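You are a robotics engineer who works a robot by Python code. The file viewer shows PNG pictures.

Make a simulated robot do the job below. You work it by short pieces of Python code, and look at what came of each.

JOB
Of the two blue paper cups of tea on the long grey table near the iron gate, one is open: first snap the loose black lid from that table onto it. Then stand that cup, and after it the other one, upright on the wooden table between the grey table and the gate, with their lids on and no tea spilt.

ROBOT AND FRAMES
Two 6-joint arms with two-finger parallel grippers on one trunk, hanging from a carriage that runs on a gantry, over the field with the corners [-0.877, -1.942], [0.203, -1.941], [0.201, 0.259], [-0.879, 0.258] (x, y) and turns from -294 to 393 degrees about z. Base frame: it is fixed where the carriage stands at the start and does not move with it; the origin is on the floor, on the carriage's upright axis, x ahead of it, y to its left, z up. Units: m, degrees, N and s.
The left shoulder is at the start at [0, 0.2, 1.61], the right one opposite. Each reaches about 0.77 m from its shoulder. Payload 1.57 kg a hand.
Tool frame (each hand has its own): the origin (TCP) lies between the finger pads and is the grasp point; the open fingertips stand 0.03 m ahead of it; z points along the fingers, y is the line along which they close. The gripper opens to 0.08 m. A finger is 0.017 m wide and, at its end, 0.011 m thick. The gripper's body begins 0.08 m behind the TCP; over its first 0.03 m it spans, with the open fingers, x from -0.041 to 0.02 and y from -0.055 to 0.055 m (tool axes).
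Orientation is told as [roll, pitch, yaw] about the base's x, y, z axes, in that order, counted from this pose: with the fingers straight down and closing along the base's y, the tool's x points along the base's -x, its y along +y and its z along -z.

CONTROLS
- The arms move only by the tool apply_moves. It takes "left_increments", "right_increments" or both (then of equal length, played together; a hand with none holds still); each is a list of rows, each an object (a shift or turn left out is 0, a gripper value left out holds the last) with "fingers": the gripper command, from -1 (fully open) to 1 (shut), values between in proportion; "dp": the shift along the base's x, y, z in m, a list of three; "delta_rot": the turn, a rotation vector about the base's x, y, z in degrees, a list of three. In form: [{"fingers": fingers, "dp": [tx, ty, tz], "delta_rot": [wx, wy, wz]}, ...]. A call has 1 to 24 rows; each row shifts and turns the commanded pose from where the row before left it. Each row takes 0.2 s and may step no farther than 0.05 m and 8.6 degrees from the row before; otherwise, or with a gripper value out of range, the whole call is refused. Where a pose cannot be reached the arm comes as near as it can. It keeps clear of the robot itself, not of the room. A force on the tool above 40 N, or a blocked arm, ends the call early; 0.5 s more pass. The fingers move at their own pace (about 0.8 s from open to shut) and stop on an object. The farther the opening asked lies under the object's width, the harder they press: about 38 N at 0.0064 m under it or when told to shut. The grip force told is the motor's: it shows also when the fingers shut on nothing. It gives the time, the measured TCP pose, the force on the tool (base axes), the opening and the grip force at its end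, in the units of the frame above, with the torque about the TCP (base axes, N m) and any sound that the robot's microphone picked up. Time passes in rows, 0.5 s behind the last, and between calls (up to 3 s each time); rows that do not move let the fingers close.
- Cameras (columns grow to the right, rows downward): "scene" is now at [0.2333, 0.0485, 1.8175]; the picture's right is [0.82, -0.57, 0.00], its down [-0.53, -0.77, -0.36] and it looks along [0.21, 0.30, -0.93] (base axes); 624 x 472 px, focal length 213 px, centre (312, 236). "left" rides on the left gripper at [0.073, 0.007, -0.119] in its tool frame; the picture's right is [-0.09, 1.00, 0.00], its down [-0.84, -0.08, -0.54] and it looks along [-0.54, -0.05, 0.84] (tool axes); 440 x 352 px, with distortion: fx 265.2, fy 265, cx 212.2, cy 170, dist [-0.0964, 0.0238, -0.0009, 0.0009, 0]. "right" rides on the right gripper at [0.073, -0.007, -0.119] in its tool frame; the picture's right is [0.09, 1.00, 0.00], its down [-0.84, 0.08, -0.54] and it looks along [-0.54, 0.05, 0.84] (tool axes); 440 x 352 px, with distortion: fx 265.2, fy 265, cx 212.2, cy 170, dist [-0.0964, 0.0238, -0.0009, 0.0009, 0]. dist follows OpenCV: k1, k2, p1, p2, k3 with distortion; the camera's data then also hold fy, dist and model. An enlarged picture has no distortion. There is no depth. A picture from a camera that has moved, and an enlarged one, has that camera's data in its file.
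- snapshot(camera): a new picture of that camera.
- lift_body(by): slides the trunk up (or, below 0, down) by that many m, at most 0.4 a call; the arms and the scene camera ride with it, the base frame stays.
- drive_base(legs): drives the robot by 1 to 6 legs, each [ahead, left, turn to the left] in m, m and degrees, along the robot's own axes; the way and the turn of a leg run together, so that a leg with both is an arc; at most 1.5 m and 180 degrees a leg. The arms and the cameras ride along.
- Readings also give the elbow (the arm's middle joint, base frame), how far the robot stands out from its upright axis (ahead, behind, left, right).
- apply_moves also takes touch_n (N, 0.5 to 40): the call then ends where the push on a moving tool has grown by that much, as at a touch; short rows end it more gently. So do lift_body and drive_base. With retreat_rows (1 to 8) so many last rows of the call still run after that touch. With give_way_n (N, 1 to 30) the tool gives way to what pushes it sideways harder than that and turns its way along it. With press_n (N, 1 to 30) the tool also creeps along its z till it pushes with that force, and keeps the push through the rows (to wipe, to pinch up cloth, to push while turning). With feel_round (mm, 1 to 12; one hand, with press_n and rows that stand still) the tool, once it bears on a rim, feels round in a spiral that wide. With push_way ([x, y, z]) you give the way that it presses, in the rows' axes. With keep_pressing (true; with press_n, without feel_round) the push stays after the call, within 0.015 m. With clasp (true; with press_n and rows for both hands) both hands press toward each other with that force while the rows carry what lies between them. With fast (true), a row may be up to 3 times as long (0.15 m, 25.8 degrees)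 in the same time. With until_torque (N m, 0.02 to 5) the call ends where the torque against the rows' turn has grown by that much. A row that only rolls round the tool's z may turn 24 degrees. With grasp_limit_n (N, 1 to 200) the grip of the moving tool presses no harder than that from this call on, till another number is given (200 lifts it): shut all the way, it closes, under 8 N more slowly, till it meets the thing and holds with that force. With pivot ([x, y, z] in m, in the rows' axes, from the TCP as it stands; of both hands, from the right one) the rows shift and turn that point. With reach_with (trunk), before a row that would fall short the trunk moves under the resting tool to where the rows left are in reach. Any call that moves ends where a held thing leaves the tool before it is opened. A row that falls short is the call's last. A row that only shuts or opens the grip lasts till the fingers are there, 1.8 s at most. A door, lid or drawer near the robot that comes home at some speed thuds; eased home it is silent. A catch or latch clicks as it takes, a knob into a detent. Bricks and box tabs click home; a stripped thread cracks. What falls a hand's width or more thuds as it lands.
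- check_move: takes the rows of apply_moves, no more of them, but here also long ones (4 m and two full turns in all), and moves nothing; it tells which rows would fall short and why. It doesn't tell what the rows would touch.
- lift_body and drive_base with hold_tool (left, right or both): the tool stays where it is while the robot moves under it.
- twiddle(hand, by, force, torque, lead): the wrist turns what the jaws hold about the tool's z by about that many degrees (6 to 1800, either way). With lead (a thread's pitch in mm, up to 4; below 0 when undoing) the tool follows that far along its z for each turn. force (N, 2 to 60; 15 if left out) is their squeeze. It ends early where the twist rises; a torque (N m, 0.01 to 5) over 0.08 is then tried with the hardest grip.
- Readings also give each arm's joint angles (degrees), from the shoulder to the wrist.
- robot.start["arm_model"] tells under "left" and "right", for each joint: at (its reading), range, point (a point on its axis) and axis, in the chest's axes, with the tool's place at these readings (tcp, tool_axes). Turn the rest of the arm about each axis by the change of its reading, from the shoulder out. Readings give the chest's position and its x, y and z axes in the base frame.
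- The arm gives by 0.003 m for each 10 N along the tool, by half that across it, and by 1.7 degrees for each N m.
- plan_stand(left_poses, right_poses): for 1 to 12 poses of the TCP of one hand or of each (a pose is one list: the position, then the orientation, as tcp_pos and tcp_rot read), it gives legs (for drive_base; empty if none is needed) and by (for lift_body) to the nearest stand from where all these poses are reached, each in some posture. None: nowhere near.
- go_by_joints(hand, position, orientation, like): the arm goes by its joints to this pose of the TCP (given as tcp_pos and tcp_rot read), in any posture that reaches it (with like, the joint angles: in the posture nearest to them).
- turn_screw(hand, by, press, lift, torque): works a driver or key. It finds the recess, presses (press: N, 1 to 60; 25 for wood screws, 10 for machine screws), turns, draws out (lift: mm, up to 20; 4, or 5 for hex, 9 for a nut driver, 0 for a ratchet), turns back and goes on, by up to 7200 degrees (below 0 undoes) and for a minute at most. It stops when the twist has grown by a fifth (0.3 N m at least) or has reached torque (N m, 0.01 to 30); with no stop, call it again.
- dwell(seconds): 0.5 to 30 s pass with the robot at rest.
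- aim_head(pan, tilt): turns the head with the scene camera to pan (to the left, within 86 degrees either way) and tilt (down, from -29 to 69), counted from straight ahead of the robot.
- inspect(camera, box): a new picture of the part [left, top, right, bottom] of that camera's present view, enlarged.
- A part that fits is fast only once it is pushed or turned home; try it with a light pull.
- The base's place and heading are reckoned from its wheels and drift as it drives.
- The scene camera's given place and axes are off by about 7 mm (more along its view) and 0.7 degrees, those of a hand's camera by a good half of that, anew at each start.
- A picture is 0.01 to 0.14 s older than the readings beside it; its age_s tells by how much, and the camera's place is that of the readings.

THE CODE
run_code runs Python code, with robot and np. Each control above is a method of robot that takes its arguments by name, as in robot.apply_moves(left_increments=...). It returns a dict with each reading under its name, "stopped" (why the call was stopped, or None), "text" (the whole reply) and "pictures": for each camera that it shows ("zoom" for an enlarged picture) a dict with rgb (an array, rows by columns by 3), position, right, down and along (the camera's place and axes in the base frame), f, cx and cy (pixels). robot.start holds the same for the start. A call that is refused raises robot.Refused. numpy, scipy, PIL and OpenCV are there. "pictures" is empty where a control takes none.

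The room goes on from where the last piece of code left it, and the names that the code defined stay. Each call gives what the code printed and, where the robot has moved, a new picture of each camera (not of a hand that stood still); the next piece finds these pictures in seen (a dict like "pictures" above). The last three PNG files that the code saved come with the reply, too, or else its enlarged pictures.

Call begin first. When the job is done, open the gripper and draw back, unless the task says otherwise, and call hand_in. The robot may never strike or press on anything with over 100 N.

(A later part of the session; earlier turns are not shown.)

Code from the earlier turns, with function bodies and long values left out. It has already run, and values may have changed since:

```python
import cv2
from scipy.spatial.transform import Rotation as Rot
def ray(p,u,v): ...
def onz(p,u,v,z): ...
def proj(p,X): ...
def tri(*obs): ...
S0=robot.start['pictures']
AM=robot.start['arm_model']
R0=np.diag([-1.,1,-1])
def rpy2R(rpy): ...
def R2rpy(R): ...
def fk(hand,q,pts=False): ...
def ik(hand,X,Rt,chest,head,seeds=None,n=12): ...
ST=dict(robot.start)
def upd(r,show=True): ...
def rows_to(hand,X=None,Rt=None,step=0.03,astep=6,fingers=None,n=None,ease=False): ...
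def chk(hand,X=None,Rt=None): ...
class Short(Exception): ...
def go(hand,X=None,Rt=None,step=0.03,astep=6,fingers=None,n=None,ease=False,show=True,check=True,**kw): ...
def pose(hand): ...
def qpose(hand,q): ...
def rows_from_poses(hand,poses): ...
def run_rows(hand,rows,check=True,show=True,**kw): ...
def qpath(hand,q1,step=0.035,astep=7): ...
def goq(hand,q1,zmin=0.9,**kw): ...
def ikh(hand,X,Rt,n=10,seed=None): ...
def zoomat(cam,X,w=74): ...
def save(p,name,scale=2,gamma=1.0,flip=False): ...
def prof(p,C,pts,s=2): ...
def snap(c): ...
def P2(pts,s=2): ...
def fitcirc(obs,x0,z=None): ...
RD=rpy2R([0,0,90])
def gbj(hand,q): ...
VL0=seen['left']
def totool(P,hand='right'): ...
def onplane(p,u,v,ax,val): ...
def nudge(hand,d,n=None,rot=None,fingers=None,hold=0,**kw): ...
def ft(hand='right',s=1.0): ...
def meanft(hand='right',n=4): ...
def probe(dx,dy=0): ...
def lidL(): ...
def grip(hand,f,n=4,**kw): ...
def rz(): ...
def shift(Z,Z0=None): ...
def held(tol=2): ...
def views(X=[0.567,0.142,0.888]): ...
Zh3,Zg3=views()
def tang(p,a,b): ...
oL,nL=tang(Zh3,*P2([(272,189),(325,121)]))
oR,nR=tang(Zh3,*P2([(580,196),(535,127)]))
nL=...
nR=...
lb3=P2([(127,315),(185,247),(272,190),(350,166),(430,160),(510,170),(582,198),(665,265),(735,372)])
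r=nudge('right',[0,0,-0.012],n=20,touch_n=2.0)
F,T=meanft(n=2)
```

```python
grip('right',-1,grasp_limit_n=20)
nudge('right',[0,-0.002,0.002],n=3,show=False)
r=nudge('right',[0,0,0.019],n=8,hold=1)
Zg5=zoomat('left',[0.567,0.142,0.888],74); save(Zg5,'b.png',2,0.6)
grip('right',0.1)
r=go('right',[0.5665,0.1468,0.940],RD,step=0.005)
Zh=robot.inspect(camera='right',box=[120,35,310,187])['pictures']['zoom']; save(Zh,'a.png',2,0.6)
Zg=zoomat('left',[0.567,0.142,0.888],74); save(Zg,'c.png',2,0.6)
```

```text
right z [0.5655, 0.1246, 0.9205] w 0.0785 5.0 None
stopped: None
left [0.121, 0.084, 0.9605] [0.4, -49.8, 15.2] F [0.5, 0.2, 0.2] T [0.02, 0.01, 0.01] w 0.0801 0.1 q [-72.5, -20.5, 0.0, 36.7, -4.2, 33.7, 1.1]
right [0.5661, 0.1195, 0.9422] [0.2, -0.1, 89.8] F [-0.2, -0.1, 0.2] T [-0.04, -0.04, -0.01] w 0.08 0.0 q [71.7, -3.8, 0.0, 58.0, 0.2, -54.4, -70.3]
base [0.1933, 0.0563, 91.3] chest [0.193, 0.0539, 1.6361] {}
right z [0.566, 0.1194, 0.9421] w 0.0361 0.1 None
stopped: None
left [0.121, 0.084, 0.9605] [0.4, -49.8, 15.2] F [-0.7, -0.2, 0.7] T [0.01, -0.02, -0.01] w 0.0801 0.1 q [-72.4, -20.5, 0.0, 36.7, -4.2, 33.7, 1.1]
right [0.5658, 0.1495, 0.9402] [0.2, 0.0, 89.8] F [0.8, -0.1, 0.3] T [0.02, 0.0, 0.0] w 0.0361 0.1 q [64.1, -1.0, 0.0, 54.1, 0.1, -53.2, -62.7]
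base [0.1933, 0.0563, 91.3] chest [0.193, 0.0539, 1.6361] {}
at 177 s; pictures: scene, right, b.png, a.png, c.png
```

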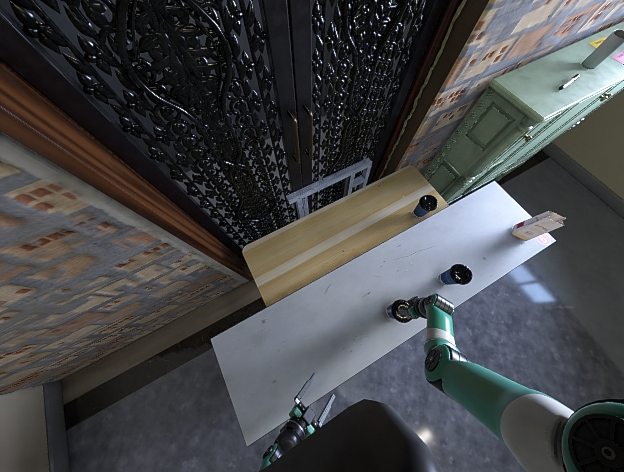

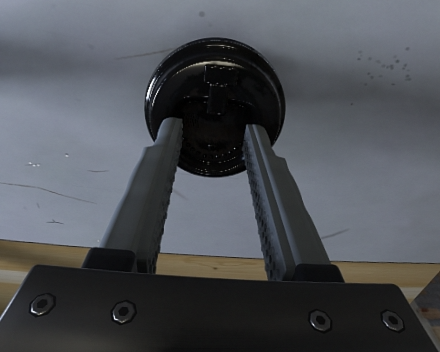

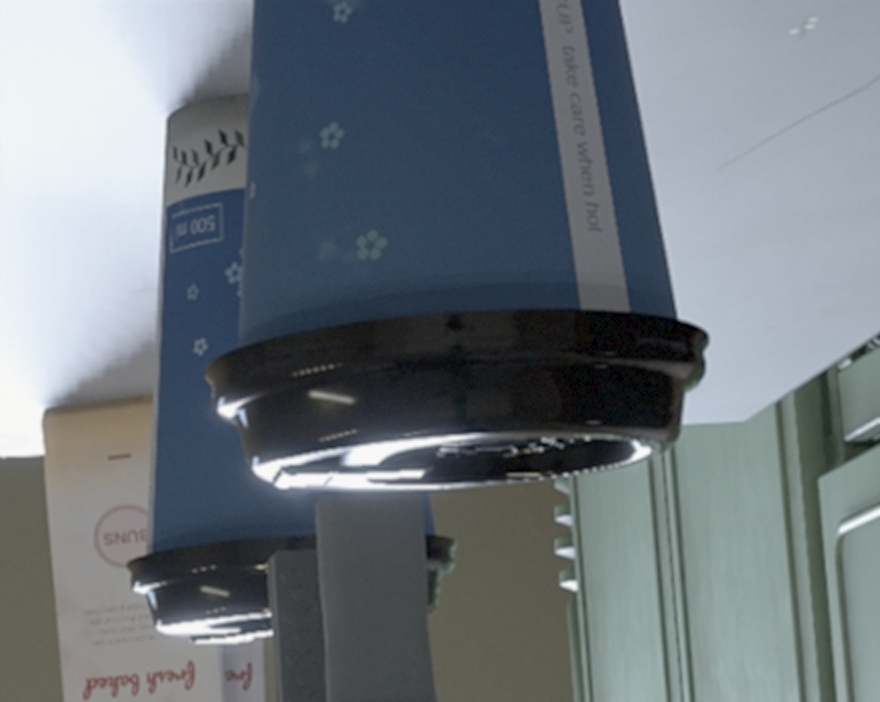

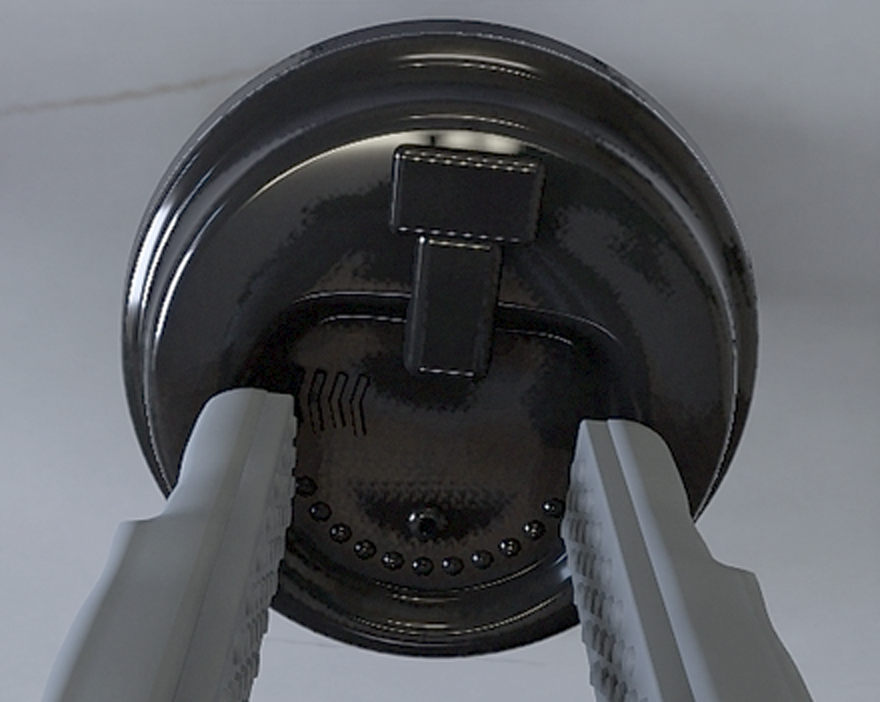

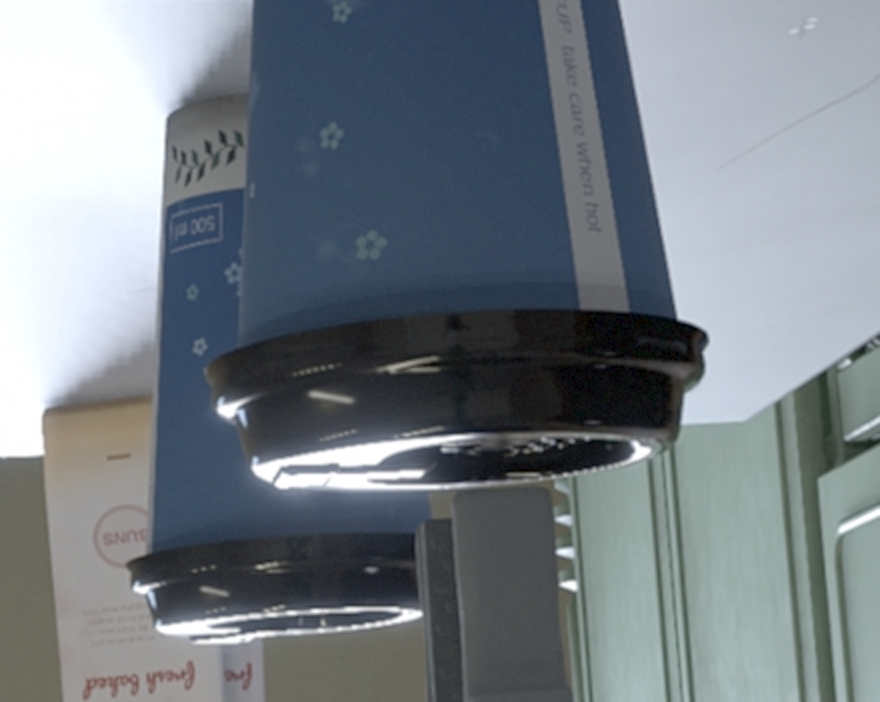

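```python
nudge('right',[0,-0.0035,0],n=2,hold=1,show=False)
r=nudge('right',[0,0,-0.014],n=16,touch_n=2.5)
def extra(r): return [l for l in r['text'].split('\n') if not l.startswith(('left','right','time_s','trunk','robot x','stands','chest','head'))]
print(extra(r))
for i in range(9):
    r=nudge('right',[0,0,-0.0009],n=1,hold=3,show=False)
    F=r['right_mean force']; print(i,ST['right_tcp_pos'],F,ST['right_ft_torque'],extra(r))
    if F[2]>22 or extra(r): break
Zg=zoomat('left',[0.567,0.142,0.888],74); save(Zg,'c.png',2,0.6)
```

```text
stopped: stopped in row 11 (right hand): the force on the tool changed by as much as was asked; the commanded pose now lies on the row's line, as far along as the tool got
left [0.1211, 0.0841, 0.9605] [0.4, -49.8, 15.2] F [-0.6, -0.2, -1.1] T [-0.02, -0.01, 0.01] w 0.0801 0.0 q [-72.5, -20.5, 0.0, 36.7, -4.2, 33.7, 1.1]
right [0.5656, 0.1453, 0.9326] [0.1, -0.1, 89.8] F [0.0, -0.3, 1.0] T [0.02, 0.0, 0.0] w 0.0361 0.1 q [64.9, 0.3, 0.0, 49.9, 0.2, -50.3, -63.6]
base [0.1933, 0.0563, 91.3] chest [0.193, 0.0539, 1.6361] {}
["stopped in row 11 (right hand): the force on the tool changed by as much as was asked; the commanded pose now lies on the row's line, as far along as the tool got"]
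0 [0.5658, 0.1454, 0.9325] [-0.68, -0.7, 3.88] [-0.07, -0.03, -0.01] []
1 [0.5661, 0.1454, 0.9324] [-1.82, -0.81, 8.37] [-0.05, 0.0, -0.01] []
2 [0.5661, 0.1455, 0.9324] [-1.76, -0.41, 8.94] [-0.05, 0.01, 0.01] []
3 [0.5674, 0.1458, 0.9327] [-2.34, -0.53, 13.68] [0.01, 0.02, 0.01] []
4 [0.5676, 0.1461, 0.9327] [-3.45, -0.52, 18.18] [-0.05, 0.13, -0.02] ['heard: snap']
at 185 s; pictures: scene, right, c.png
```

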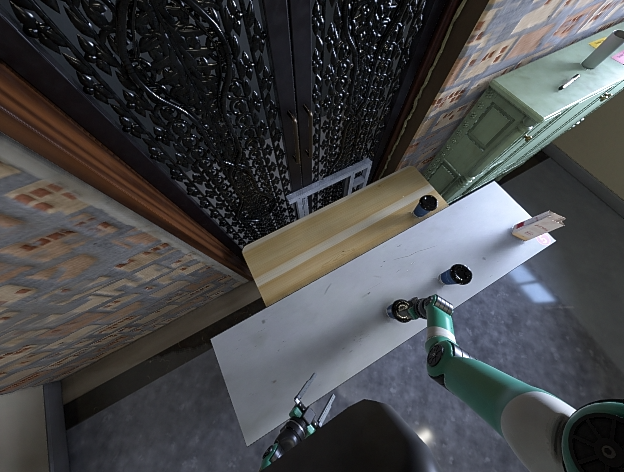

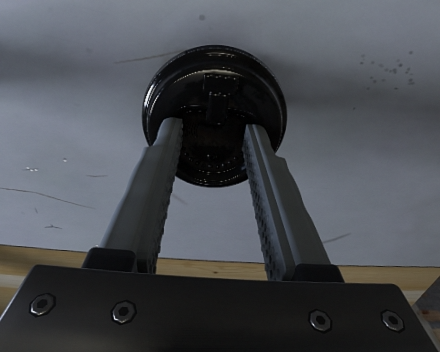

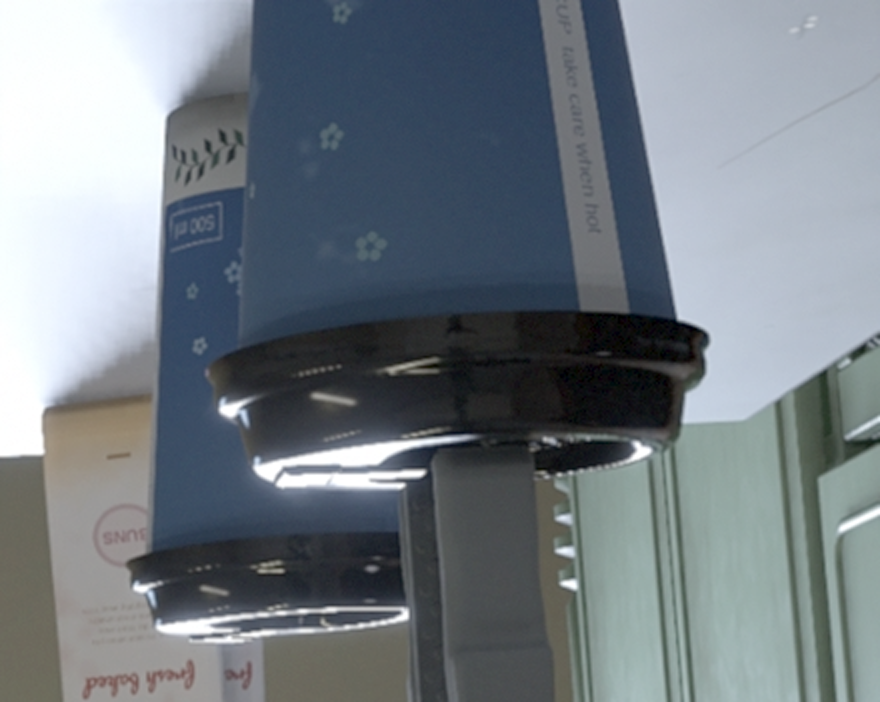

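```python
r=nudge('right',[0,0,0.005],n=8,hold=1); print(extra(r))
r=nudge('right',[0,0,0.008],n=3,hold=1); print(extra(r))
Zh=robot.inspect(camera='right',box=[120,25,310,177])['pictures']['zoom']; save(Zh,'a.png',2,0.6)
Zg6=zoomat('left',[0.567,0.142,0.888],74); save(Zg6,'c.png',2,0.6)
```

```text
stopped: None
left [0.1206, 0.0825, 0.9604] [0.4, -49.8, 15.2] F [-0.8, 0.5, 0.1] T [0.04, -0.02, -0.01] w 0.0801 0.0 q [-72.5, -20.6, 0.0, 36.9, -4.2, 33.7, 1.1]
right [0.5669, 0.146, 0.9328] [0.2, -0.1, 89.8] F [-0.6, 0.2, 4.1] T [-0.03, -0.02, 0.0] w 0.0359 0.1 q [64.9, 0.5, 0.0, 49.6, 0.2, -50.3, -63.5]
base [0.1933, 0.0563, 91.3] chest [0.193, 0.0539, 1.6361] {}
[]
stopped: None
left [0.1206, 0.0825, 0.9604] [0.4, -49.8, 15.2] F [0.4, 0.1, -0.3] T [-0.01, 0.0, -0.02] w 0.0801 0.0 q [-72.5, -20.5, 0.0, 36.8, -4.2, 33.7, 1.1]
right [0.5667, 0.1451, 0.9396] [0.2, -0.1, 89.8] F [0.2, 0.1, 0.8] T [-0.04, 0.05, -0.02] w 0.0361 0.1 q [64.9, -1.3, 0.0, 54.6, 0.2, -53.4, -63.6]
base [0.1933, 0.0563, 91.3] chest [0.193, 0.0539, 1.6361] {}
[]
at 188 s; pictures: scene, right, a.png, c.png
```

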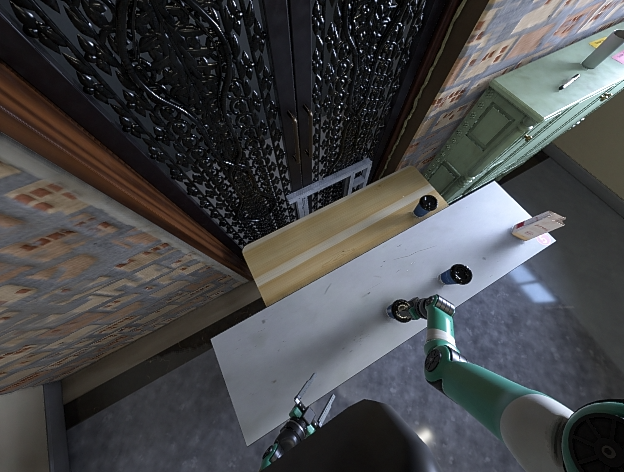

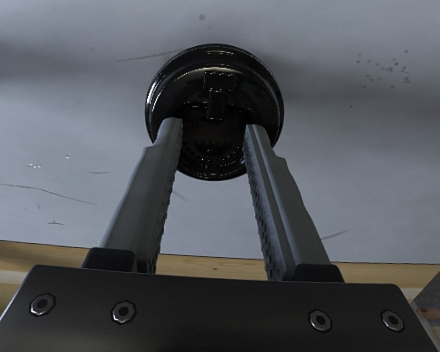

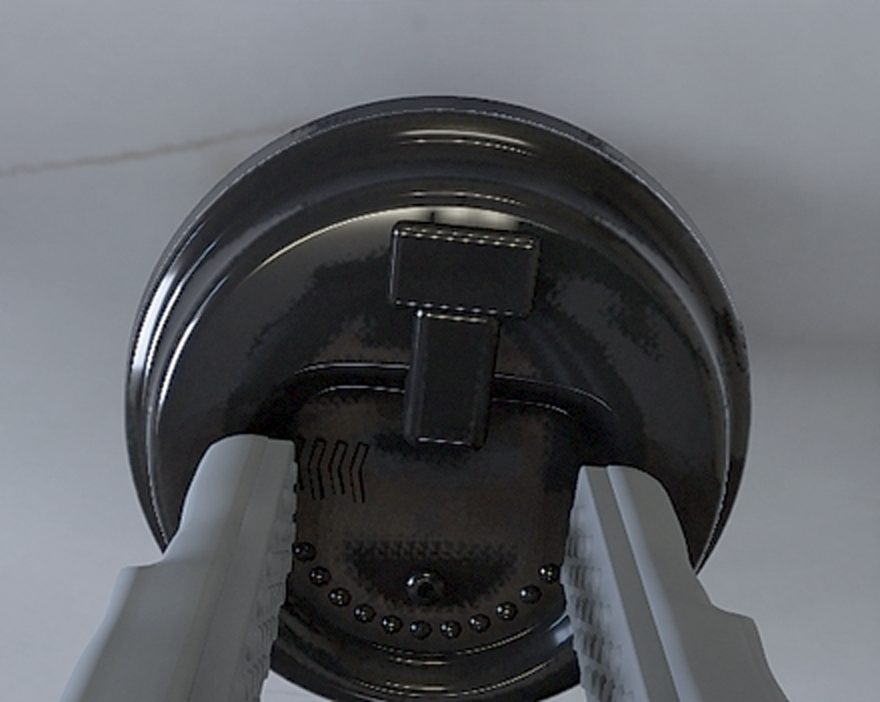

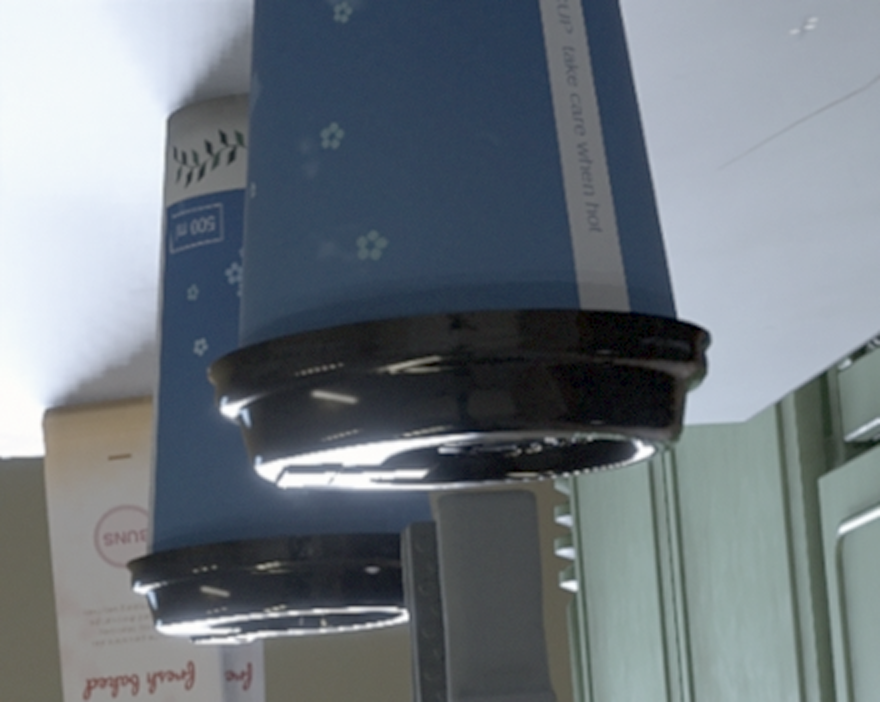

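```python
SC3=snap('scene')
Zw=robot.inspect(camera='scene',box=[225,150,465,332])['pictures']['zoom']; save(Zw,'a.png',2,1)
Zl=robot.inspect(camera='left',box=[240,60,440,220])['pictures']['zoom']; save(Zl,'b.png',2,0.8)
save(S0['scene']['rgb'][100:300,190:430],'c.png',4,1)
```

```text
at 188 s; pictures: a.png, b.png, c.png
```

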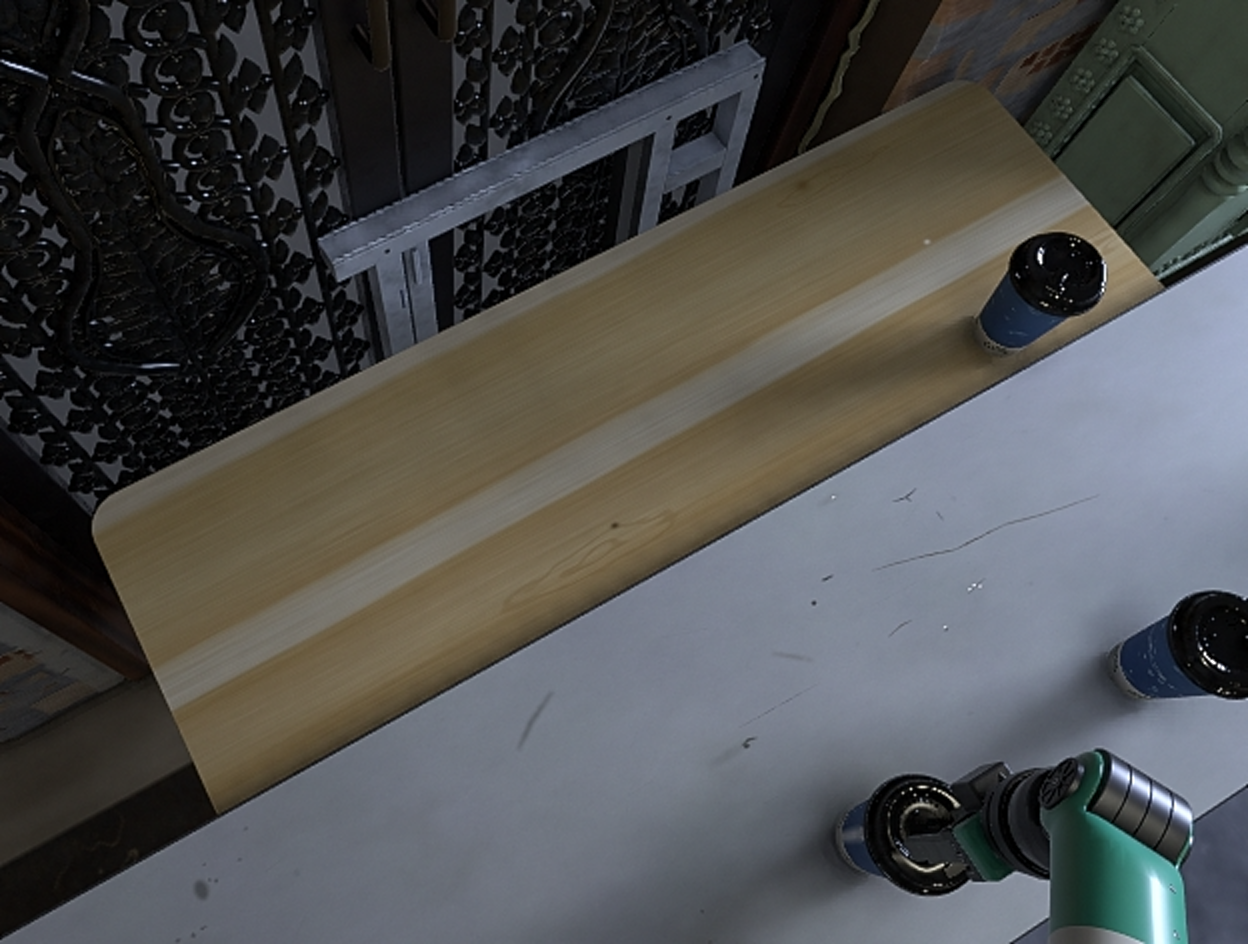

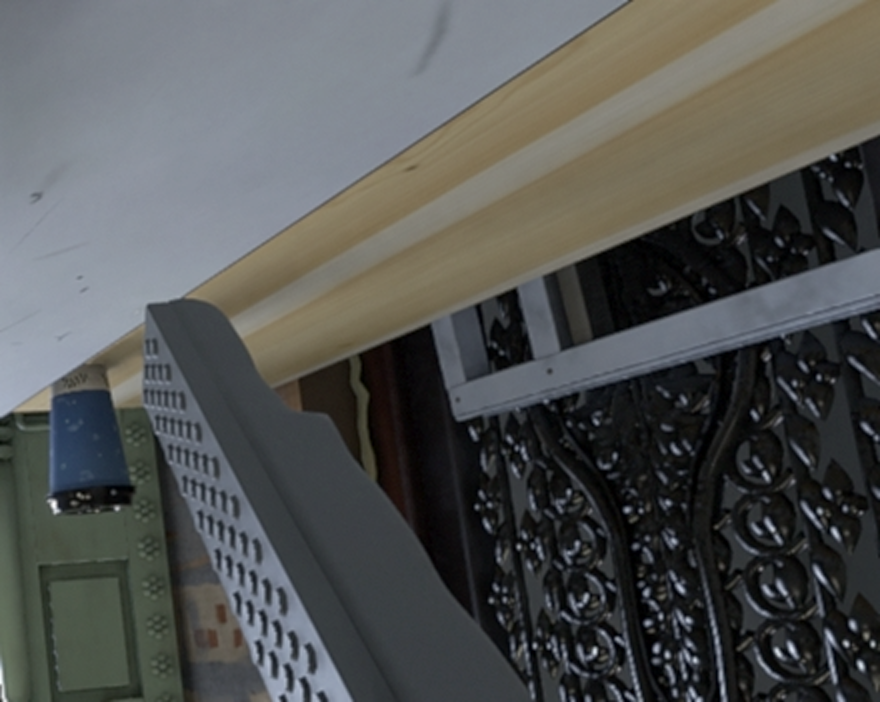

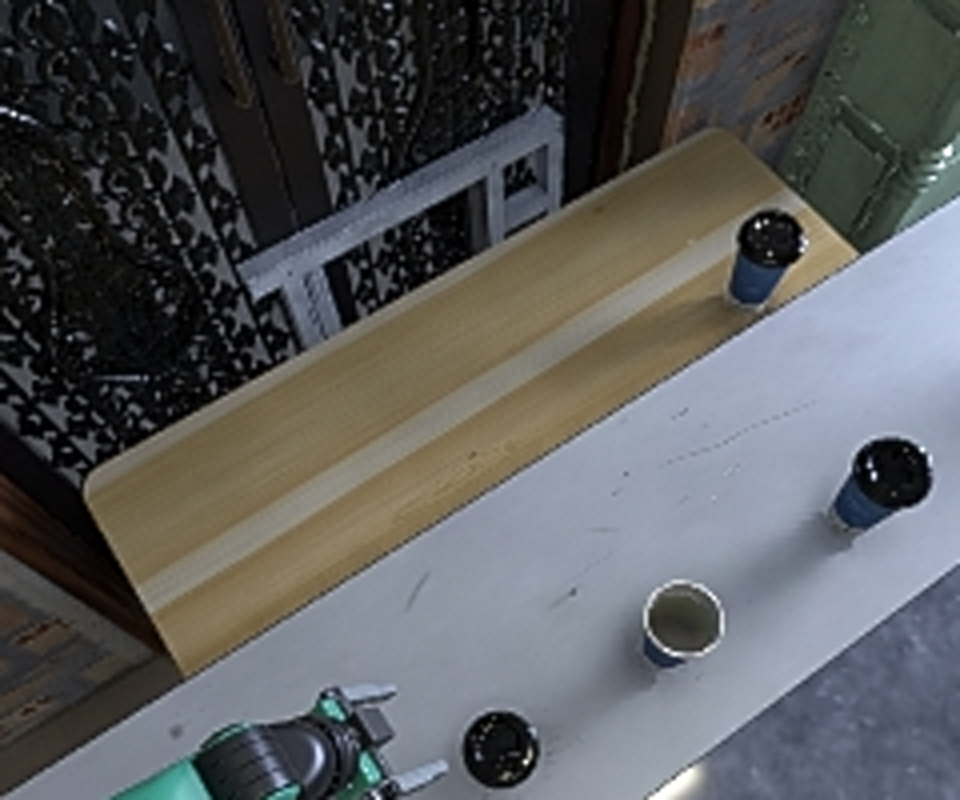

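```python
print('knot',tri((Zw,*P2([(614,525)])[0]),(Zl,*P2([(410,168)])[0])))
print('grey mark',tri((Zw,*P2([(748,743)])[0]),(Zl,*P2([(37,196)])[0])))
print('grey mark2',tri((Zw,*P2([(827,578)])[0]),(Zl,*P2([(81,277)])[0])))
print('cup3 top',tri((Zw,*P2([(1060,270)])[0]),(Zl,*P2([(92,508)])[0])))
for uv in [(95,510),(218,810),(975,82),(1165,288),(1003,335)]: print(uv,onz(Zw,*P2([uv])[0],0.725).round(3))
for uv in [(0,938),(600,606),(1240,240)]: print(uv,onz(Zw,*P2([uv])[0],0.75).round(3))
```

```text
knot (array([0.53257488, 0.52494566, 0.72853251]), [0.0025236091487560717, 0.0025236091487559702])
grey mark (array([0.52226054, 0.27287252, 0.75443424]), [0.002118979628314025, 0.0021189796283138697])
grey mark2 (array([0.68786829, 0.36886504, 0.74547808]), [0.0028344595431279173, 0.002834459543127989])
cup3 top (array([1.01793721, 0.50443965, 0.88220006]), [0.0047717701845474735, 0.0047717701845476])
(95, 510) [0.058 0.806 0.725]
(218, 810) [0.047 0.467 0.725]
(975, 82) [1.228 0.802 0.725]
(1165, 288) [1.236 0.465 0.725]
(1003, 335) [1.035 0.507 0.725]
(0, 938) [-0.167  0.457  0.75 ]
(600, 606) [0.468 0.457 0.75 ]
(1240, 240) [1.331 0.468 0.75 ]
at 188 s; pictures: none, as the robot has not moved
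```

```python
def Rz(a): return Rot.from_euler('z',a,degrees=True).as_matrix()
def Ry(a): return Rot.from_euler('y',a,degrees=True).as_matrix()
L1=np.hypot(0.0827,0.2933);L2=np.hypot(0.204,0.1215)
def aik(X,Rt,chest,head):
    Rc=Rz(head); Xc=Rc.T@(np.array(X)-np.array(chest)); Rtc=Rc.T@Rt
    W=Xc-0.225*Rtc[:,2]-np.array([0,-0.1996,0]); out=[]
    for sg in (1,-1):
        r=sg*np.hypot(W[0],W[1]); yaw=np.degrees(np.arctan2(sg*W[1],sg*W[0])); D=np.hypot(r,W[2])
        if D>=L1+L2 or abs(yaw)>107: continue
        a=np.degrees(np.arctan2(r,-W[2])); al=np.degrees(np.arccos(np.clip((L1*L1+D*D-L2*L2)/(2*L1*D),-1,1))); be=np.degrees(np.arccos(np.clip((L2*L2+D*D-L1*L1)/(2*L2*D),-1,1)))
        q2=a-al-6.3; q4=a+be+8.1-q2
        M=(Rz(yaw)@Ry(-(q2+q4))@R0).T@Rtc
        b=np.degrees(np.arccos(np.clip(M[2,2],-1,1))); A=np.degrees(np.arctan2(M[1,2],M[0,2])); C=np.degrees(np.arctan2(M[2,1],-M[2,0]))
        w=lambda x:(x+180)%360-180
        for q5,q6,q7 in ((A,-b,C),(w(A+180),b,w(C+180))):
            out.append(np.array([-yaw,q2,0,q4,q5,q6,q7]))
    return out
RG=np.array(AM['right']['range'])
def margin(q):
    m=np.minimum(q-RG[:,0],RG[:,1]-q); m[2]=99; return min(m.min(),abs(q[5])-5,q[3]-20)
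qq=np.array([20,5,0,70,60,30,-100.]); X,Rt=fk('right',qq); print([s.round(1) for s in aik(X,Rt,[0,0,0],0)])
def side(psi,phi,up=True):
    R=Rz(psi)@Ry(-(90-phi))@R0
    return R@Rz(180) if up else R
def evalpath(poses,chest,head):
    best=None
    for q in aik(*poses[0],chest,head):
        qs=[q]; ok=True
        for P in poses[1:]:
            c=aik(*P,chest,head)
            if not c: ok=False;break
            c=min(c,key=lambda s:np.abs(s-qs[-1]).max())
            if np.abs(c-qs[-1]).max()>45: ok=False;break
            qs.append(c)
        if ok:
            m=min(margin(s) for s in qs)
            if best is None or m>best[0]: best=(m,qs)
    return best
def carry(A,B,p1,p2,phi,up,h=0.078,n=8):
    d1=np.array([np.cos(np.radians(p1)),np.sin(np.radians(p1)),0]); d2=np.array([np.cos(np.radians(p2)),np.sin(np.radians(p2)),0])
    A=np.array([*A,0.75+h]);B=np.array([*B,0.728+h]); Au=A+[0,0,0.04];Bu=np.array([B[0],B[1],Au[2]])
    P=[(A-0.11*d1-[0,0,0.01],side(p1,phi,up)),(A-0.05*d1-[0,0,0.01],side(p1,phi,up)),(A,side(p1,phi,up))]
    P+=[(Au+(Bu-Au)*s,side(p1+(p2-p1)*s,phi,up)) for s in np.linspace(0,1,n)]
    P+=[(B,side(p2,phi,up)),(B-0.05*d2,side(p2,phi,up)),(B-0.10*d2+[0,0,0.02],side(p2,phi,up))]
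    return P
import itertools,time
t=time.time()
for name,A,B in (('c1',(0.567,0.146),(0.50,0.61)),('c2',(0.886,0.145),(0.72,0.61))):
  for up in (True,False):
    res=[]
    for yc,cz,p1,p2 in itertools.product((0.054,0.2),(1.24,1.30,1.36),range(-30,121,30),range(15,136,30)):
        b=evalpath(carry(A,B,p1,p2,22,up),[0.193,yc,cz],91.3)
        if b: res.append((round(b[0]),yc,cz,p1,p2,b[1][2].round(0).tolist(),b[1][-3].round(0).tolist()))
    res.sort(key=lambda x:-x[0]); print(name,up,time.time()-t)
    for x in res[:6]: print('  ',x)
```

```text
[array([  20.,    5.,    0.,   70., -120.,  -30.,   80.]), array([  20.,    5.,    0.,   70.,   60.,   30., -100.])]
c1 True 0.6239063739776611
   (-8, 0.2, 1.36, -30, 45, [-6.0, -30.0, 0.0, 83.0, 131.0, 103.0, 140.0], [-8.0, 16.0, 0.0, 30.0, 81.0, 49.0, 130.0])
   (-22, 0.054, 1.24, -30, 45, [-1.0, -15.0, 0.0, 106.0, 115.0, 120.0, 101.0], [-4.0, 35.0, 0.0, 32.0, 99.0, 47.0, 101.0])
   (-22, 0.054, 1.24, -30, 75, [-1.0, -15.0, 0.0, 106.0, 115.0, 120.0, 101.0], [10.0, 19.0, 0.0, 62.0, 154.0, 14.0, 28.0])
   (-23, 0.2, 1.3, -30, 45, [-6.0, -37.0, 0.0, 103.0, 128.0, 112.0, 129.0], [-8.0, 3.0, 0.0, 68.0, 103.0, 50.0, 97.0])
   (-26, 0.054, 1.24, 0, 45, [-20.0, -33.0, 0.0, 118.0, 115.0, 107.0, 104.0], [-4.0, 35.0, 0.0, 32.0, 99.0, 47.0, 101.0])
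   (-26, 0.054, 1.24, 0, 75, [-20.0, -33.0, 0.0, 118.0, 115.0, 107.0, 104.0], [10.0, 19.0, 0.0, 62.0, 154.0, 14.0, 28.0])
c1 False 1.1362357139587402
   (-8, 0.2, 1.36, -30, 45, [-6.0, -30.0, 0.0, 83.0, 131.0, 103.0, -40.0], [-8.0, 16.0, 0.0, 30.0, 81.0, 49.0, -50.0])
   (-21, 0.2, 1.24, 90, 15, [-32.0, -79.0, 0.0, 80.0, 33.0, 67.0, -1.0], [-14.0, 21.0, 0.0, 58.0, 112.0, 86.0, -79.0])
   (-22, 0.054, 1.24, -30, 45, [-1.0, -15.0, 0.0, 106.0, 115.0, 120.0, -79.0], [-4.0, 35.0, 0.0, 32.0, 99.0, 47.0, -79.0])
   (-22, 0.054, 1.24, -30, 75, [-1.0, -15.0, 0.0, 106.0, 115.0, 120.0, -79.0], [10.0, 19.0, 0.0, 62.0, 154.0, 14.0, -152.0])
   (-23, 0.2, 1.3, -30, 45, [-6.0, -37.0, 0.0, 103.0, 128.0, 112.0, -51.0], [-8.0, 3.0, 0.0, 68.0, 103.0, 50.0, -83.0])
   (-26, 0.054, 1.24, 0, 45, [-20.0, -33.0, 0.0, 118.0, 115.0, 107.0, -76.0], [-4.0, 35.0, 0.0, 32.0, 99.0, 47.0, -79.0])
c2 True 1.6750578880310059
   (24, 0.2, 1.24, -30, 15, [83.0, 9.0, 0.0, 81.0, 123.0, 43.0, 65.0], [21.0, 24.0, 0.0, 53.0, 108.0, 53.0, 90.0])
   (1, 0.2, 1.24, -30, 45, [83.0, 9.0, 0.0, 81.0, 123.0, 43.0, 65.0], [36.0, 10.0, 0.0, 75.0, 150.0, 19.0, 32.0])
c2 False 2.100956678390503
   (24, 0.2, 1.24, -30, 15, [83.0, 9.0, 0.0, 81.0, 123.0, 43.0, -115.0], [21.0, 24.0, 0.0, 53.0, 108.0, 53.0, -90.0])
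   (3, 0.2, 1.3, -30, 75, [83.0, 13.0, 0.0, 60.0, -76.0, -36.0, 89.0], [55.0, 24.0, 0.0, 36.0, 94.0, -35.0, -112.0])
   (1, 0.2, 1.24, -30, 45, [83.0, 9.0, 0.0, 81.0, 123.0, 43.0, -115.0], [36.0, 10.0, 0.0, 75.0, 150.0, 19.0, -148.0])
   (-3, 0.2, 1.24, -30, 75, [83.0, 9.0, 0.0, 81.0, -57.0, -43.0, 65.0], [55.0, 16.0, 0.0, 66.0, 65.0, -39.0, -76.0])
at 188 s; pictures: none, as the robot has not moved
```

```python
t=time.time()
A,B=(0.886,0.145),(0.76,0.61)
PC={(p1,p2,phi):carry(A,B,p1,p2,phi,True,n=6) for p1 in range(-45,61,15) for p2 in range(0,106,15) for phi in (15,25)}
res=[]
for hd,xc,yc,cz in itertools.product((45,65,85),(0.19,0.13),(0.15,0.24),(1.18,1.24,1.30)):
    for k,P in PC.items():
        b=evalpath(P,[xc,yc,cz],hd)
        if b: res.append((round(b[0]),hd,xc,yc,cz,k,b[1][2].round(0).tolist(),b[1][-3].round(0).tolist()))
res.sort(key=lambda x:-x[0]); print(time.time()-t)
for x in res[:14]: print('  ',x)
print()
for x in [x for x in res if x[4]>1.29][:8]: print('  ',x)
print()
for x in [x for x in res if x[5][1]>=45][:8]: print('  ',x)
```

```text
12.185513019561768
   (34, 85, 0.19, 0.24, 1.18, (-45, 15, 15), [73.0, 16.0, 0.0, 80.0, 111.0, 60.0, 75.0], [21.0, 20.0, 0.0, 68.0, 108.0, 50.0, 80.0])
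   (33, 85, 0.19, 0.24, 1.24, (-45, 15, 25), [74.0, 18.0, 0.0, 71.0, 119.0, 59.0, 75.0], [22.0, 24.0, 0.0, 56.0, 115.0, 47.0, 81.0])
   (33, 85, 0.13, 0.24, 1.18, (-45, 15, 15), [74.0, 29.0, 0.0, 58.0, 106.0, 56.0, 84.0], [29.0, 27.0, 0.0, 55.0, 105.0, 41.0, 84.0])
   (32, 85, 0.19, 0.24, 1.18, (-45, 15, 25), [74.0, 17.0, 0.0, 86.0, 125.0, 66.0, 61.0], [22.0, 21.0, 0.0, 75.0, 126.0, 56.0, 63.0])
   (30, 85, 0.19, 0.24, 1.18, (-45, 0, 25), [74.0, 17.0, 0.0, 86.0, 125.0, 66.0, 61.0], [18.0, 32.0, 0.0, 57.0, 116.0, 68.0, 81.0])
   (28, 85, 0.19, 0.15, 1.18, (-30, 30, 15), [64.0, 12.0, 0.0, 85.0, 114.0, 56.0, 70.0], [21.0, 31.0, 0.0, 48.0, 102.0, 33.0, 86.0])
   (28, 85, 0.19, 0.24, 1.18, (-30, 15, 15), [79.0, 8.0, 0.0, 91.0, 123.0, 43.0, 59.0], [21.0, 20.0, 0.0, 68.0, 108.0, 50.0, 80.0])
   (28, 85, 0.13, 0.24, 1.18, (-45, 15, 25), [76.0, 30.0, 0.0, 65.0, 123.0, 61.0, 68.0], [30.0, 28.0, 0.0, 63.0, 127.0, 47.0, 62.0])
   (27, 85, 0.19, 0.15, 1.18, (-45, 30, 15), [59.0, 22.0, 0.0, 70.0, 106.0, 72.0, 83.0], [21.0, 31.0, 0.0, 48.0, 102.0, 33.0, 86.0])
   (27, 85, 0.13, 0.24, 1.18, (-30, 15, 15), [80.0, 20.0, 0.0, 74.0, 119.0, 39.0, 65.0], [29.0, 27.0, 0.0, 55.0, 105.0, 41.0, 84.0])
   (26, 85, 0.19, 0.24, 1.24, (-30, 15, 25), [81.0, 10.0, 0.0, 82.0, 131.0, 43.0, 56.0], [22.0, 24.0, 0.0, 56.0, 115.0, 47.0, 81.0])
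   (25, 65, 0.19, 0.24, 1.18, (-45, 30, 15), [43.0, 24.0, 0.0, 67.0, 107.0, 68.0, 83.0], [5.0, 28.0, 0.0, 55.0, 107.0, 30.0, 79.0])
   (25, 65, 0.19, 0.24, 1.18, (-30, 30, 15), [48.0, 14.0, 0.0, 83.0, 115.0, 51.0, 69.0], [5.0, 28.0, 0.0, 55.0, 107.0, 30.0, 79.0])
   (25, 85, 0.19, 0.15, 1.18, (-15, 30, 15), [72.0, 5.0, 0.0, 95.0, 131.0, 37.0, 51.0], [21.0, 31.0, 0.0, 48.0, 102.0, 33.0, 86.0])

   (18, 85, 0.19, 0.24, 1.3, (-45, 30, 25), [74.0, 23.0, 0.0, 47.0, 107.0, 51.0, 96.0], [29.0, 23.0, 0.0, 41.0, 93.0, 23.0, 98.0])
   (18, 85, 0.19, 0.24, 1.3, (-30, 30, 25), [81.0, 13.0, 0.0, 63.0, 114.0, 34.0, 78.0], [29.0, 23.0, 0.0, 41.0, 93.0, 23.0, 98.0])
   (11, 85, 0.19, 0.24, 1.3, (-15, 30, 25), [90.0, 9.0, 0.0, 69.0, -36.0, -16.0, -141.0], [29.0, 23.0, 0.0, 41.0, -87.0, -23.0, -82.0])
   (-3, 85, 0.19, 0.24, 1.3, (-30, 45, 25), [81.0, 13.0, 0.0, 63.0, -66.0, -34.0, -102.0], [38.0, 19.0, 0.0, 48.0, -44.0, -3.0, -136.0])
   (-3, 85, 0.19, 0.24, 1.3, (-15, 45, 25), [90.0, 9.0, 0.0, 69.0, -36.0, -16.0, -141.0], [38.0, 19.0, 0.0, 48.0, -44.0, -3.0, -136.0])
   (-11, 85, 0.19, 0.24, 1.3, (-45, 45, 25), [74.0, 23.0, 0.0, 47.0, 107.0, 51.0, 96.0], [38.0, 19.0, 0.0, 48.0, 136.0, 3.0, 44.0])

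   (16, 65, 0.19, 0.24, 1.18, (15, 75, 15), [77.0, 8.0, 0.0, 91.0, -131.0, 36.0, -51.0], [29.0, 32.0, 0.0, 48.0, -101.0, 38.0, -88.0])
   (13, 65, 0.19, 0.24, 1.18, (15, 75, 25), [76.0, 11.0, 0.0, 96.0, -148.0, 49.0, -34.0], [28.0, 32.0, 0.0, 56.0, -126.0, 43.0, -63.0])
   (13, 65, 0.13, 0.24, 1.18, (30, 60, 25), [81.0, 29.0, 0.0, 67.0, -127.0, 54.0, -61.0], [26.0, 39.0, 0.0, 44.0, -133.0, 27.0, -53.0])
   (12, 65, 0.19, 0.24, 1.18, (15, 60, 15), [77.0, 8.0, 0.0, 91.0, -131.0, 36.0, -51.0], [21.0, 24.0, 0.0, 61.0, -123.0, 19.0, -60.0])
   (9, 65, 0.19, 0.24, 1.24, (15, 60, 25), [76.0, 11.0, 0.0, 81.0, 42.0, -37.0, 133.0], [21.0, 30.0, 0.0, 44.0, 54.0, -18.0, 120.0])
   (9, 65, 0.13, 0.24, 1.18, (15, 60, 25), [75.0, 22.0, 0.0, 78.0, -146.0, 43.0, -37.0], [26.0, 39.0, 0.0, 44.0, -133.0, 27.0, -53.0])
   (9, 65, 0.13, 0.24, 1.18, (45, 60, 25), [85.0, 42.0, 0.0, 44.0, -115.0, 65.0, -83.0], [26.0, 39.0, 0.0, 44.0, -133.0, 27.0, -53.0])
   (8, 85, 0.19, 0.15, 1.18, (-45, 45, 15), [59.0, 22.0, 0.0, 70.0, 106.0, 72.0, 83.0], [29.0, 25.0, 0.0, 59.0, 132.0, 14.0, 50.0])
at 188 s; pictures: none, as the robot has not moved
```

```python
print([onz(SC3,u,v,0).round(2) for u,v in [(100,372),(200,312),(60,400)]])
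q=np.array(ST['right_joint angles']); q1=q.copy(); q1[3]=95; q1[5]=-45
P,rows=qpath('right',q1,step=0.02,astep=4); print([p[0].round(3).tolist() for p in P[:3]],P[-1][0])
r=goq('right',q1,zmin=0.938); assert ST['right_tcp_pos'][2]>1.05
r=gbj('left',[0,-23,0,135,0,-22,0]); print(extra(r))
```

```text
[array([-1.34,  0.74,  0.  ]), array([-0.56,  0.79,  0.  ]), array([-1.62,  0.7 ,  0.  ])]
[[0.582, 0.153, 0.947], [0.597, 0.161, 0.955], [0.612, 0.168, 0.963]] [0.77958969 0.25116181 1.16586251]
stopped: None
left [0.1207, 0.0825, 0.9603] [0.4, -49.8, 15.2] F [-0.7, -0.1, 0.6] T [0.01, -0.01, -0.01] w 0.0801 0.1 q [-72.5, -20.5, 0.0, 36.7, -4.2, 33.7, 1.1]
right [0.7783, 0.2526, 1.1668] [-45.7, -19.3, 98.6] F [0.6, -0.6, 0.2] T [-0.01, -0.01, 0.0] w 0.0361 0.0 q [64.5, -1.4, 0.0, 95.3, -0.3, -45.2, -63.5]
base [0.1933, 0.0563, 91.3] chest [0.193, 0.0539, 1.6361] {}
stopped: None
left [-0.0149, 0.4179, 1.4011] [-139.0, -90.0, -129.6] F [0.2, -0.2, 0.0] T [0.0, -0.02, -0.01] w 0.0801 0.1 q [0.3, -23.0, 0.0, 135.1, 1.0, -22.0, -0.8]
right [0.7786, 0.2522, 1.1669] [-45.7, -19.3, 98.6] F [-0.5, 0.3, 0.9] T [-0.02, 0.0, 0.02] w 0.0361 0.0 q [64.6, -1.4, 0.0, 95.3, -0.2, -45.2, -63.7]
base [0.1933, 0.0563, 91.3] chest [0.193, 0.0539, 1.6361] {}
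[]
at 194 s; pictures: scene, right, left
```

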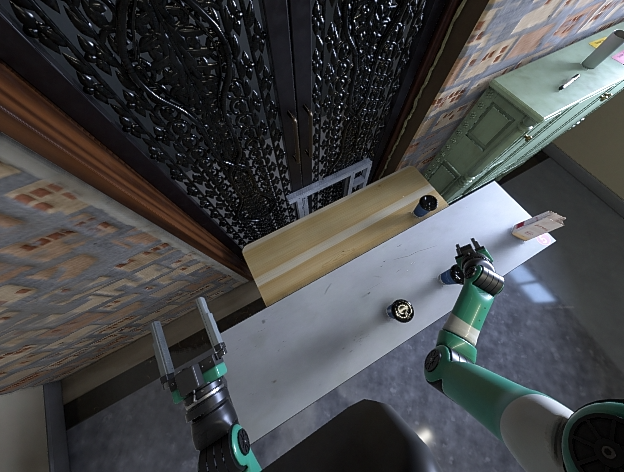

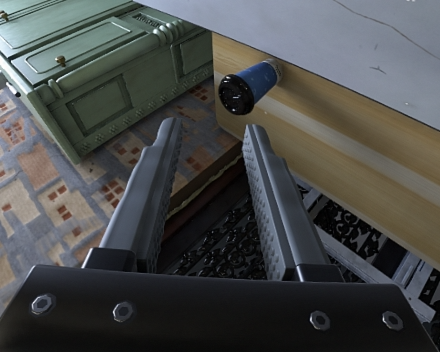

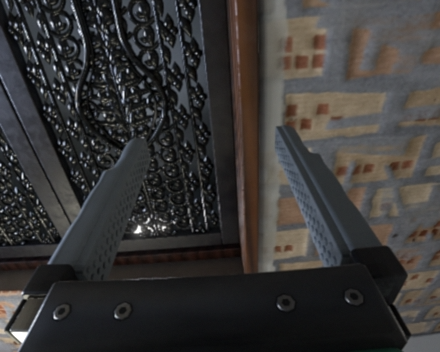

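```python
def match3d(p1,p2,mask1=None,maxres=0.012):
    s=cv2.SIFT_create(contrastThreshold=0.01)
    g=lambda p:cv2.resize(cv2.cvtColor(p['rgb'],cv2.COLOR_RGB2GRAY),None,fx=2,fy=2,interpolation=cv2.INTER_CUBIC)
    k1,d1=s.detectAndCompute(g(p1),None);k2,d2=s.detectAndCompute(g(p2),None)
    out=[]
    for m,n in cv2.BFMatcher().knnMatch(d1,d2,k=2):
        if m.distance<0.7*n.distance:
            a=np.array(k1[m.queryIdx].pt)/2-.25;b=np.array(k2[m.trainIdx].pt)/2-.25
            X,res=tri((p1,*a),(p2,*b))
            if max(res)<maxres and (X-p1['position'])@p1['along']>0.2: out.append([*X,*a])
    return np.array(out)
Lc=snap('left')
M=match3d(Lc,VL0); print(len(M)); 
if len(M): print(M[np.argsort(M[:,0])][::max(1,len(M)//25)].round(2))
M=match3d(SC3,S0['scene']); M=M[(M[:,3]<240)&(M[:,1]>0.5)]; print(len(M)); print(M[np.argsort(M[:,0])][::max(1,len(M)//25)].round(2))
```

```text
2
[[2.0000e-02 1.5500e+00 1.4000e+00 1.9794e+02 2.4240e+01]
 [9.0000e-02 1.5100e+00 1.3800e+00 1.7787e+02 2.3000e+01]]
194
[[-1.5500e+00  6.5000e-01 -2.0000e-02  7.5160e+01  3.9977e+02]
 [-5.1000e-01  8.3000e-01  8.0000e-01  1.2325e+02  2.9345e+02]
 [-4.5000e-01  8.4000e-01  1.6000e-01  2.0156e+02  2.9784e+02]
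 [-4.1000e-01  8.4000e-01  1.1400e+00  7.1020e+01  2.6635e+02]
 [-3.9000e-01  8.4000e-01  8.2000e-01  1.4740e+02  2.7963e+02]
 [-3.7000e-01  8.4000e-01  1.2100e+00  6.2190e+01  2.5517e+02]
 [-3.5000e-01  8.4000e-01  1.2100e+00  6.9160e+01  2.5099e+02]
 [-3.2000e-01  8.4000e-01  7.0000e-02  2.2155e+02  2.9105e+02]
 [-3.1000e-01  8.4000e-01  1.0100e+00  1.3092e+02  2.6028e+02]
 [-2.9000e-01  8.4000e-01  1.2800e+00  6.5210e+01  2.3392e+02]
 [-2.8000e-01  8.4000e-01  1.2800e+00  6.9380e+01  2.3150e+02]
 [-2.6000e-01  8.3000e-01  1.1900e+00  1.0474e+02  2.4275e+02]
 [-2.5000e-01  8.4000e-01  1.1200e+00  1.2331e+02  2.4547e+02]
 [-2.4000e-01  8.3000e-01  1.2700e+00  8.6450e+01  2.2886e+02]
 [-2.3000e-01  8.4000e-01  1.3400e+00  6.6930e+01  2.1587e+02]
 [-2.1000e-01  8.3000e-01  1.2100e+00  1.1352e+02  2.3277e+02]
 [-2.1000e-01  8.4000e-01  9.6000e-01  1.6626e+02  2.5352e+02]
 [-1.9000e-01  8.4000e-01  1.3100e+00  9.1450e+01  2.1425e+02]
 [-1.8000e-01  8.4000e-01  9.0000e-01  1.8050e+02  2.5487e+02]
 [-1.7000e-01  8.4000e-01  1.2700e+00  1.1191e+02  2.1784e+02]
 [-1.6000e-01  8.2000e-01  5.4000e-01  2.1811e+02  2.7228e+02]
 [-1.5000e-01  8.4000e-01  1.1400e+00  1.4962e+02  2.3126e+02]
 [-6.0000e-02  8.6000e-01  1.3800e+00  1.2073e+02  1.7613e+02]
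 [ 1.0000e-02  9.7000e-01  1.5200e+00  8.8000e+01  8.8210e+01]
 [ 2.0000e-02  9.7000e-01  1.5100e+00  9.5290e+01  8.9270e+01]
 [ 5.0000e-02  9.7000e-01  1.5600e+00  9.0830e+01  6.3500e+01]
 [ 1.1000e-01  9.7000e-01  1.4300e+00  1.5739e+02  1.0807e+02]
 [ 1.5000e-01  1.1300e+00  8.3000e-01  2.3110e+02  1.8723e+02]]
at 194 s; pictures: none, as the robot has not moved
```

```python
for cz in (1.22,1.25):
  for p1,p2 in ((-35,30),(-35,40),(-40,35)):
    b=evalpath(carry((0.567,0.146),(0.36,0.63),p1,p2,22,True,n=6),[-0.129,0.235,cz],85)
    print(cz,p1,p2,None if b is None else (round(b[0]),[q.round(0).tolist() for q in b[1][::2]]))
def drive_to(x,y,hd,**kw):
    bx,by,bh=ST['robot x, y, heading']; legs=[]
    if abs(hd-bh)>1.0: legs.append([0,0,hd-bh]); bh=hd
    d=Rz(bh).T@np.array([x-bx,y-by,0]); legs.append([float(d[0]),float(d[1]),0])
    r=upd(robot.drive_base(legs=legs,**kw)); print(extra(r)); return r
r=drive_to(-0.129,0.235,85)
r=upd(robot.aim_head(pan=-60,tilt=60),False)
```

```text
1.22 -35 30 (30, [[60.0, -2.0, 0.0, 97.0, 117.0, 65.0, 73.0], [77.0, 11.0, 0.0, 82.0, 123.0, 50.0, 64.0], [63.0, 3.0, 0.0, 104.0, 131.0, 57.0, 52.0], [34.0, -1.0, 0.0, 108.0, 129.0, 60.0, 54.0], [15.0, 11.0, 0.0, 93.0, 131.0, 53.0, 52.0], [8.0, 4.0, 0.0, 87.0, 120.0, 51.0, 70.0]])
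1.22 -35 40 (18, [[60.0, -2.0, 0.0, 97.0, 117.0, 65.0, 73.0], [77.0, 11.0, 0.0, 82.0, 123.0, 50.0, 64.0], [65.0, 2.0, 0.0, 105.0, 133.0, 55.0, 49.0], [38.0, -4.0, 0.0, 111.0, 135.0, 54.0, 46.0], [20.0, 7.0, 0.0, 98.0, 146.0, 44.0, 36.0], [16.0, -1.0, 0.0, 93.0, 131.0, 37.0, 54.0]])
1.22 -40 35 (26, [[57.0, 3.0, 0.0, 91.0, 115.0, 71.0, 77.0], [75.0, 14.0, 0.0, 79.0, 119.0, 55.0, 70.0], [62.0, 4.0, 0.0, 102.0, 128.0, 60.0, 55.0], [34.0, -2.0, 0.0, 108.0, 130.0, 59.0, 53.0], [17.0, 9.0, 0.0, 96.0, 138.0, 49.0, 44.0], [12.0, 1.0, 0.0, 90.0, 124.0, 44.0, 63.0]])
1.25 -35 30 (30, [[60.0, -1.0, 0.0, 88.0, 114.0, 61.0, 81.0], [77.0, 12.0, 0.0, 74.0, 117.0, 46.0, 73.0], [63.0, 2.0, 0.0, 97.0, 127.0, 53.0, 59.0], [34.0, -2.0, 0.0, 101.0, 125.0, 56.0, 61.0], [15.0, 11.0, 0.0, 86.0, 127.0, 49.0, 59.0], [8.0, 5.0, 0.0, 78.0, 114.0, 48.0, 79.0]])
1.25 -35 40 (23, [[60.0, -1.0, 0.0, 88.0, 114.0, 61.0, 81.0], [77.0, 12.0, 0.0, 74.0, 117.0, 46.0, 73.0], [65.0, 1.0, 0.0, 98.0, 129.0, 50.0, 56.0], [38.0, -4.0, 0.0, 104.0, 131.0, 49.0, 53.0], [20.0, 7.0, 0.0, 91.0, 141.0, 39.0, 42.0], [16.0, -0.0, 0.0, 85.0, 123.0, 33.0, 65.0]])
1.25 -40 35 (29, [[57.0, 4.0, 0.0, 83.0, 112.0, 68.0, 85.0], [75.0, 15.0, 0.0, 70.0, 114.0, 52.0, 79.0], [62.0, 4.0, 0.0, 95.0, 124.0, 56.0, 62.0], [34.0, -2.0, 0.0, 102.0, 126.0, 55.0, 60.0], [17.0, 9.0, 0.0, 89.0, 133.0, 44.0, 51.0], [12.0, 2.0, 0.0, 82.0, 117.0, 40.0, 73.0]])
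stopped: None
left [-0.2922, 0.612, 1.4018] [-167.4, -89.8, -107.7] F [-0.7, 0.0, 0.0] T [0.0, 0.01, -0.01] w 0.0801 0.1 q [0.2, -23.1, 0.0, 134.9, 0.7, -21.7, -0.6]
right [0.4796, 0.3634, 1.1667] [-45.7, -19.4, 92.3] F [-0.1, 0.2, 0.1] T [0.0, 0.0, 0.01] w 0.0361 0.1 q [64.5, -1.4, 0.0, 95.3, -0.3, -45.2, -63.6]
base [-0.1219, 0.2294, 85.2] chest [-0.1248, 0.2305, 1.6367] {}
[]
at 198 s; pictures: scene, right, left
```

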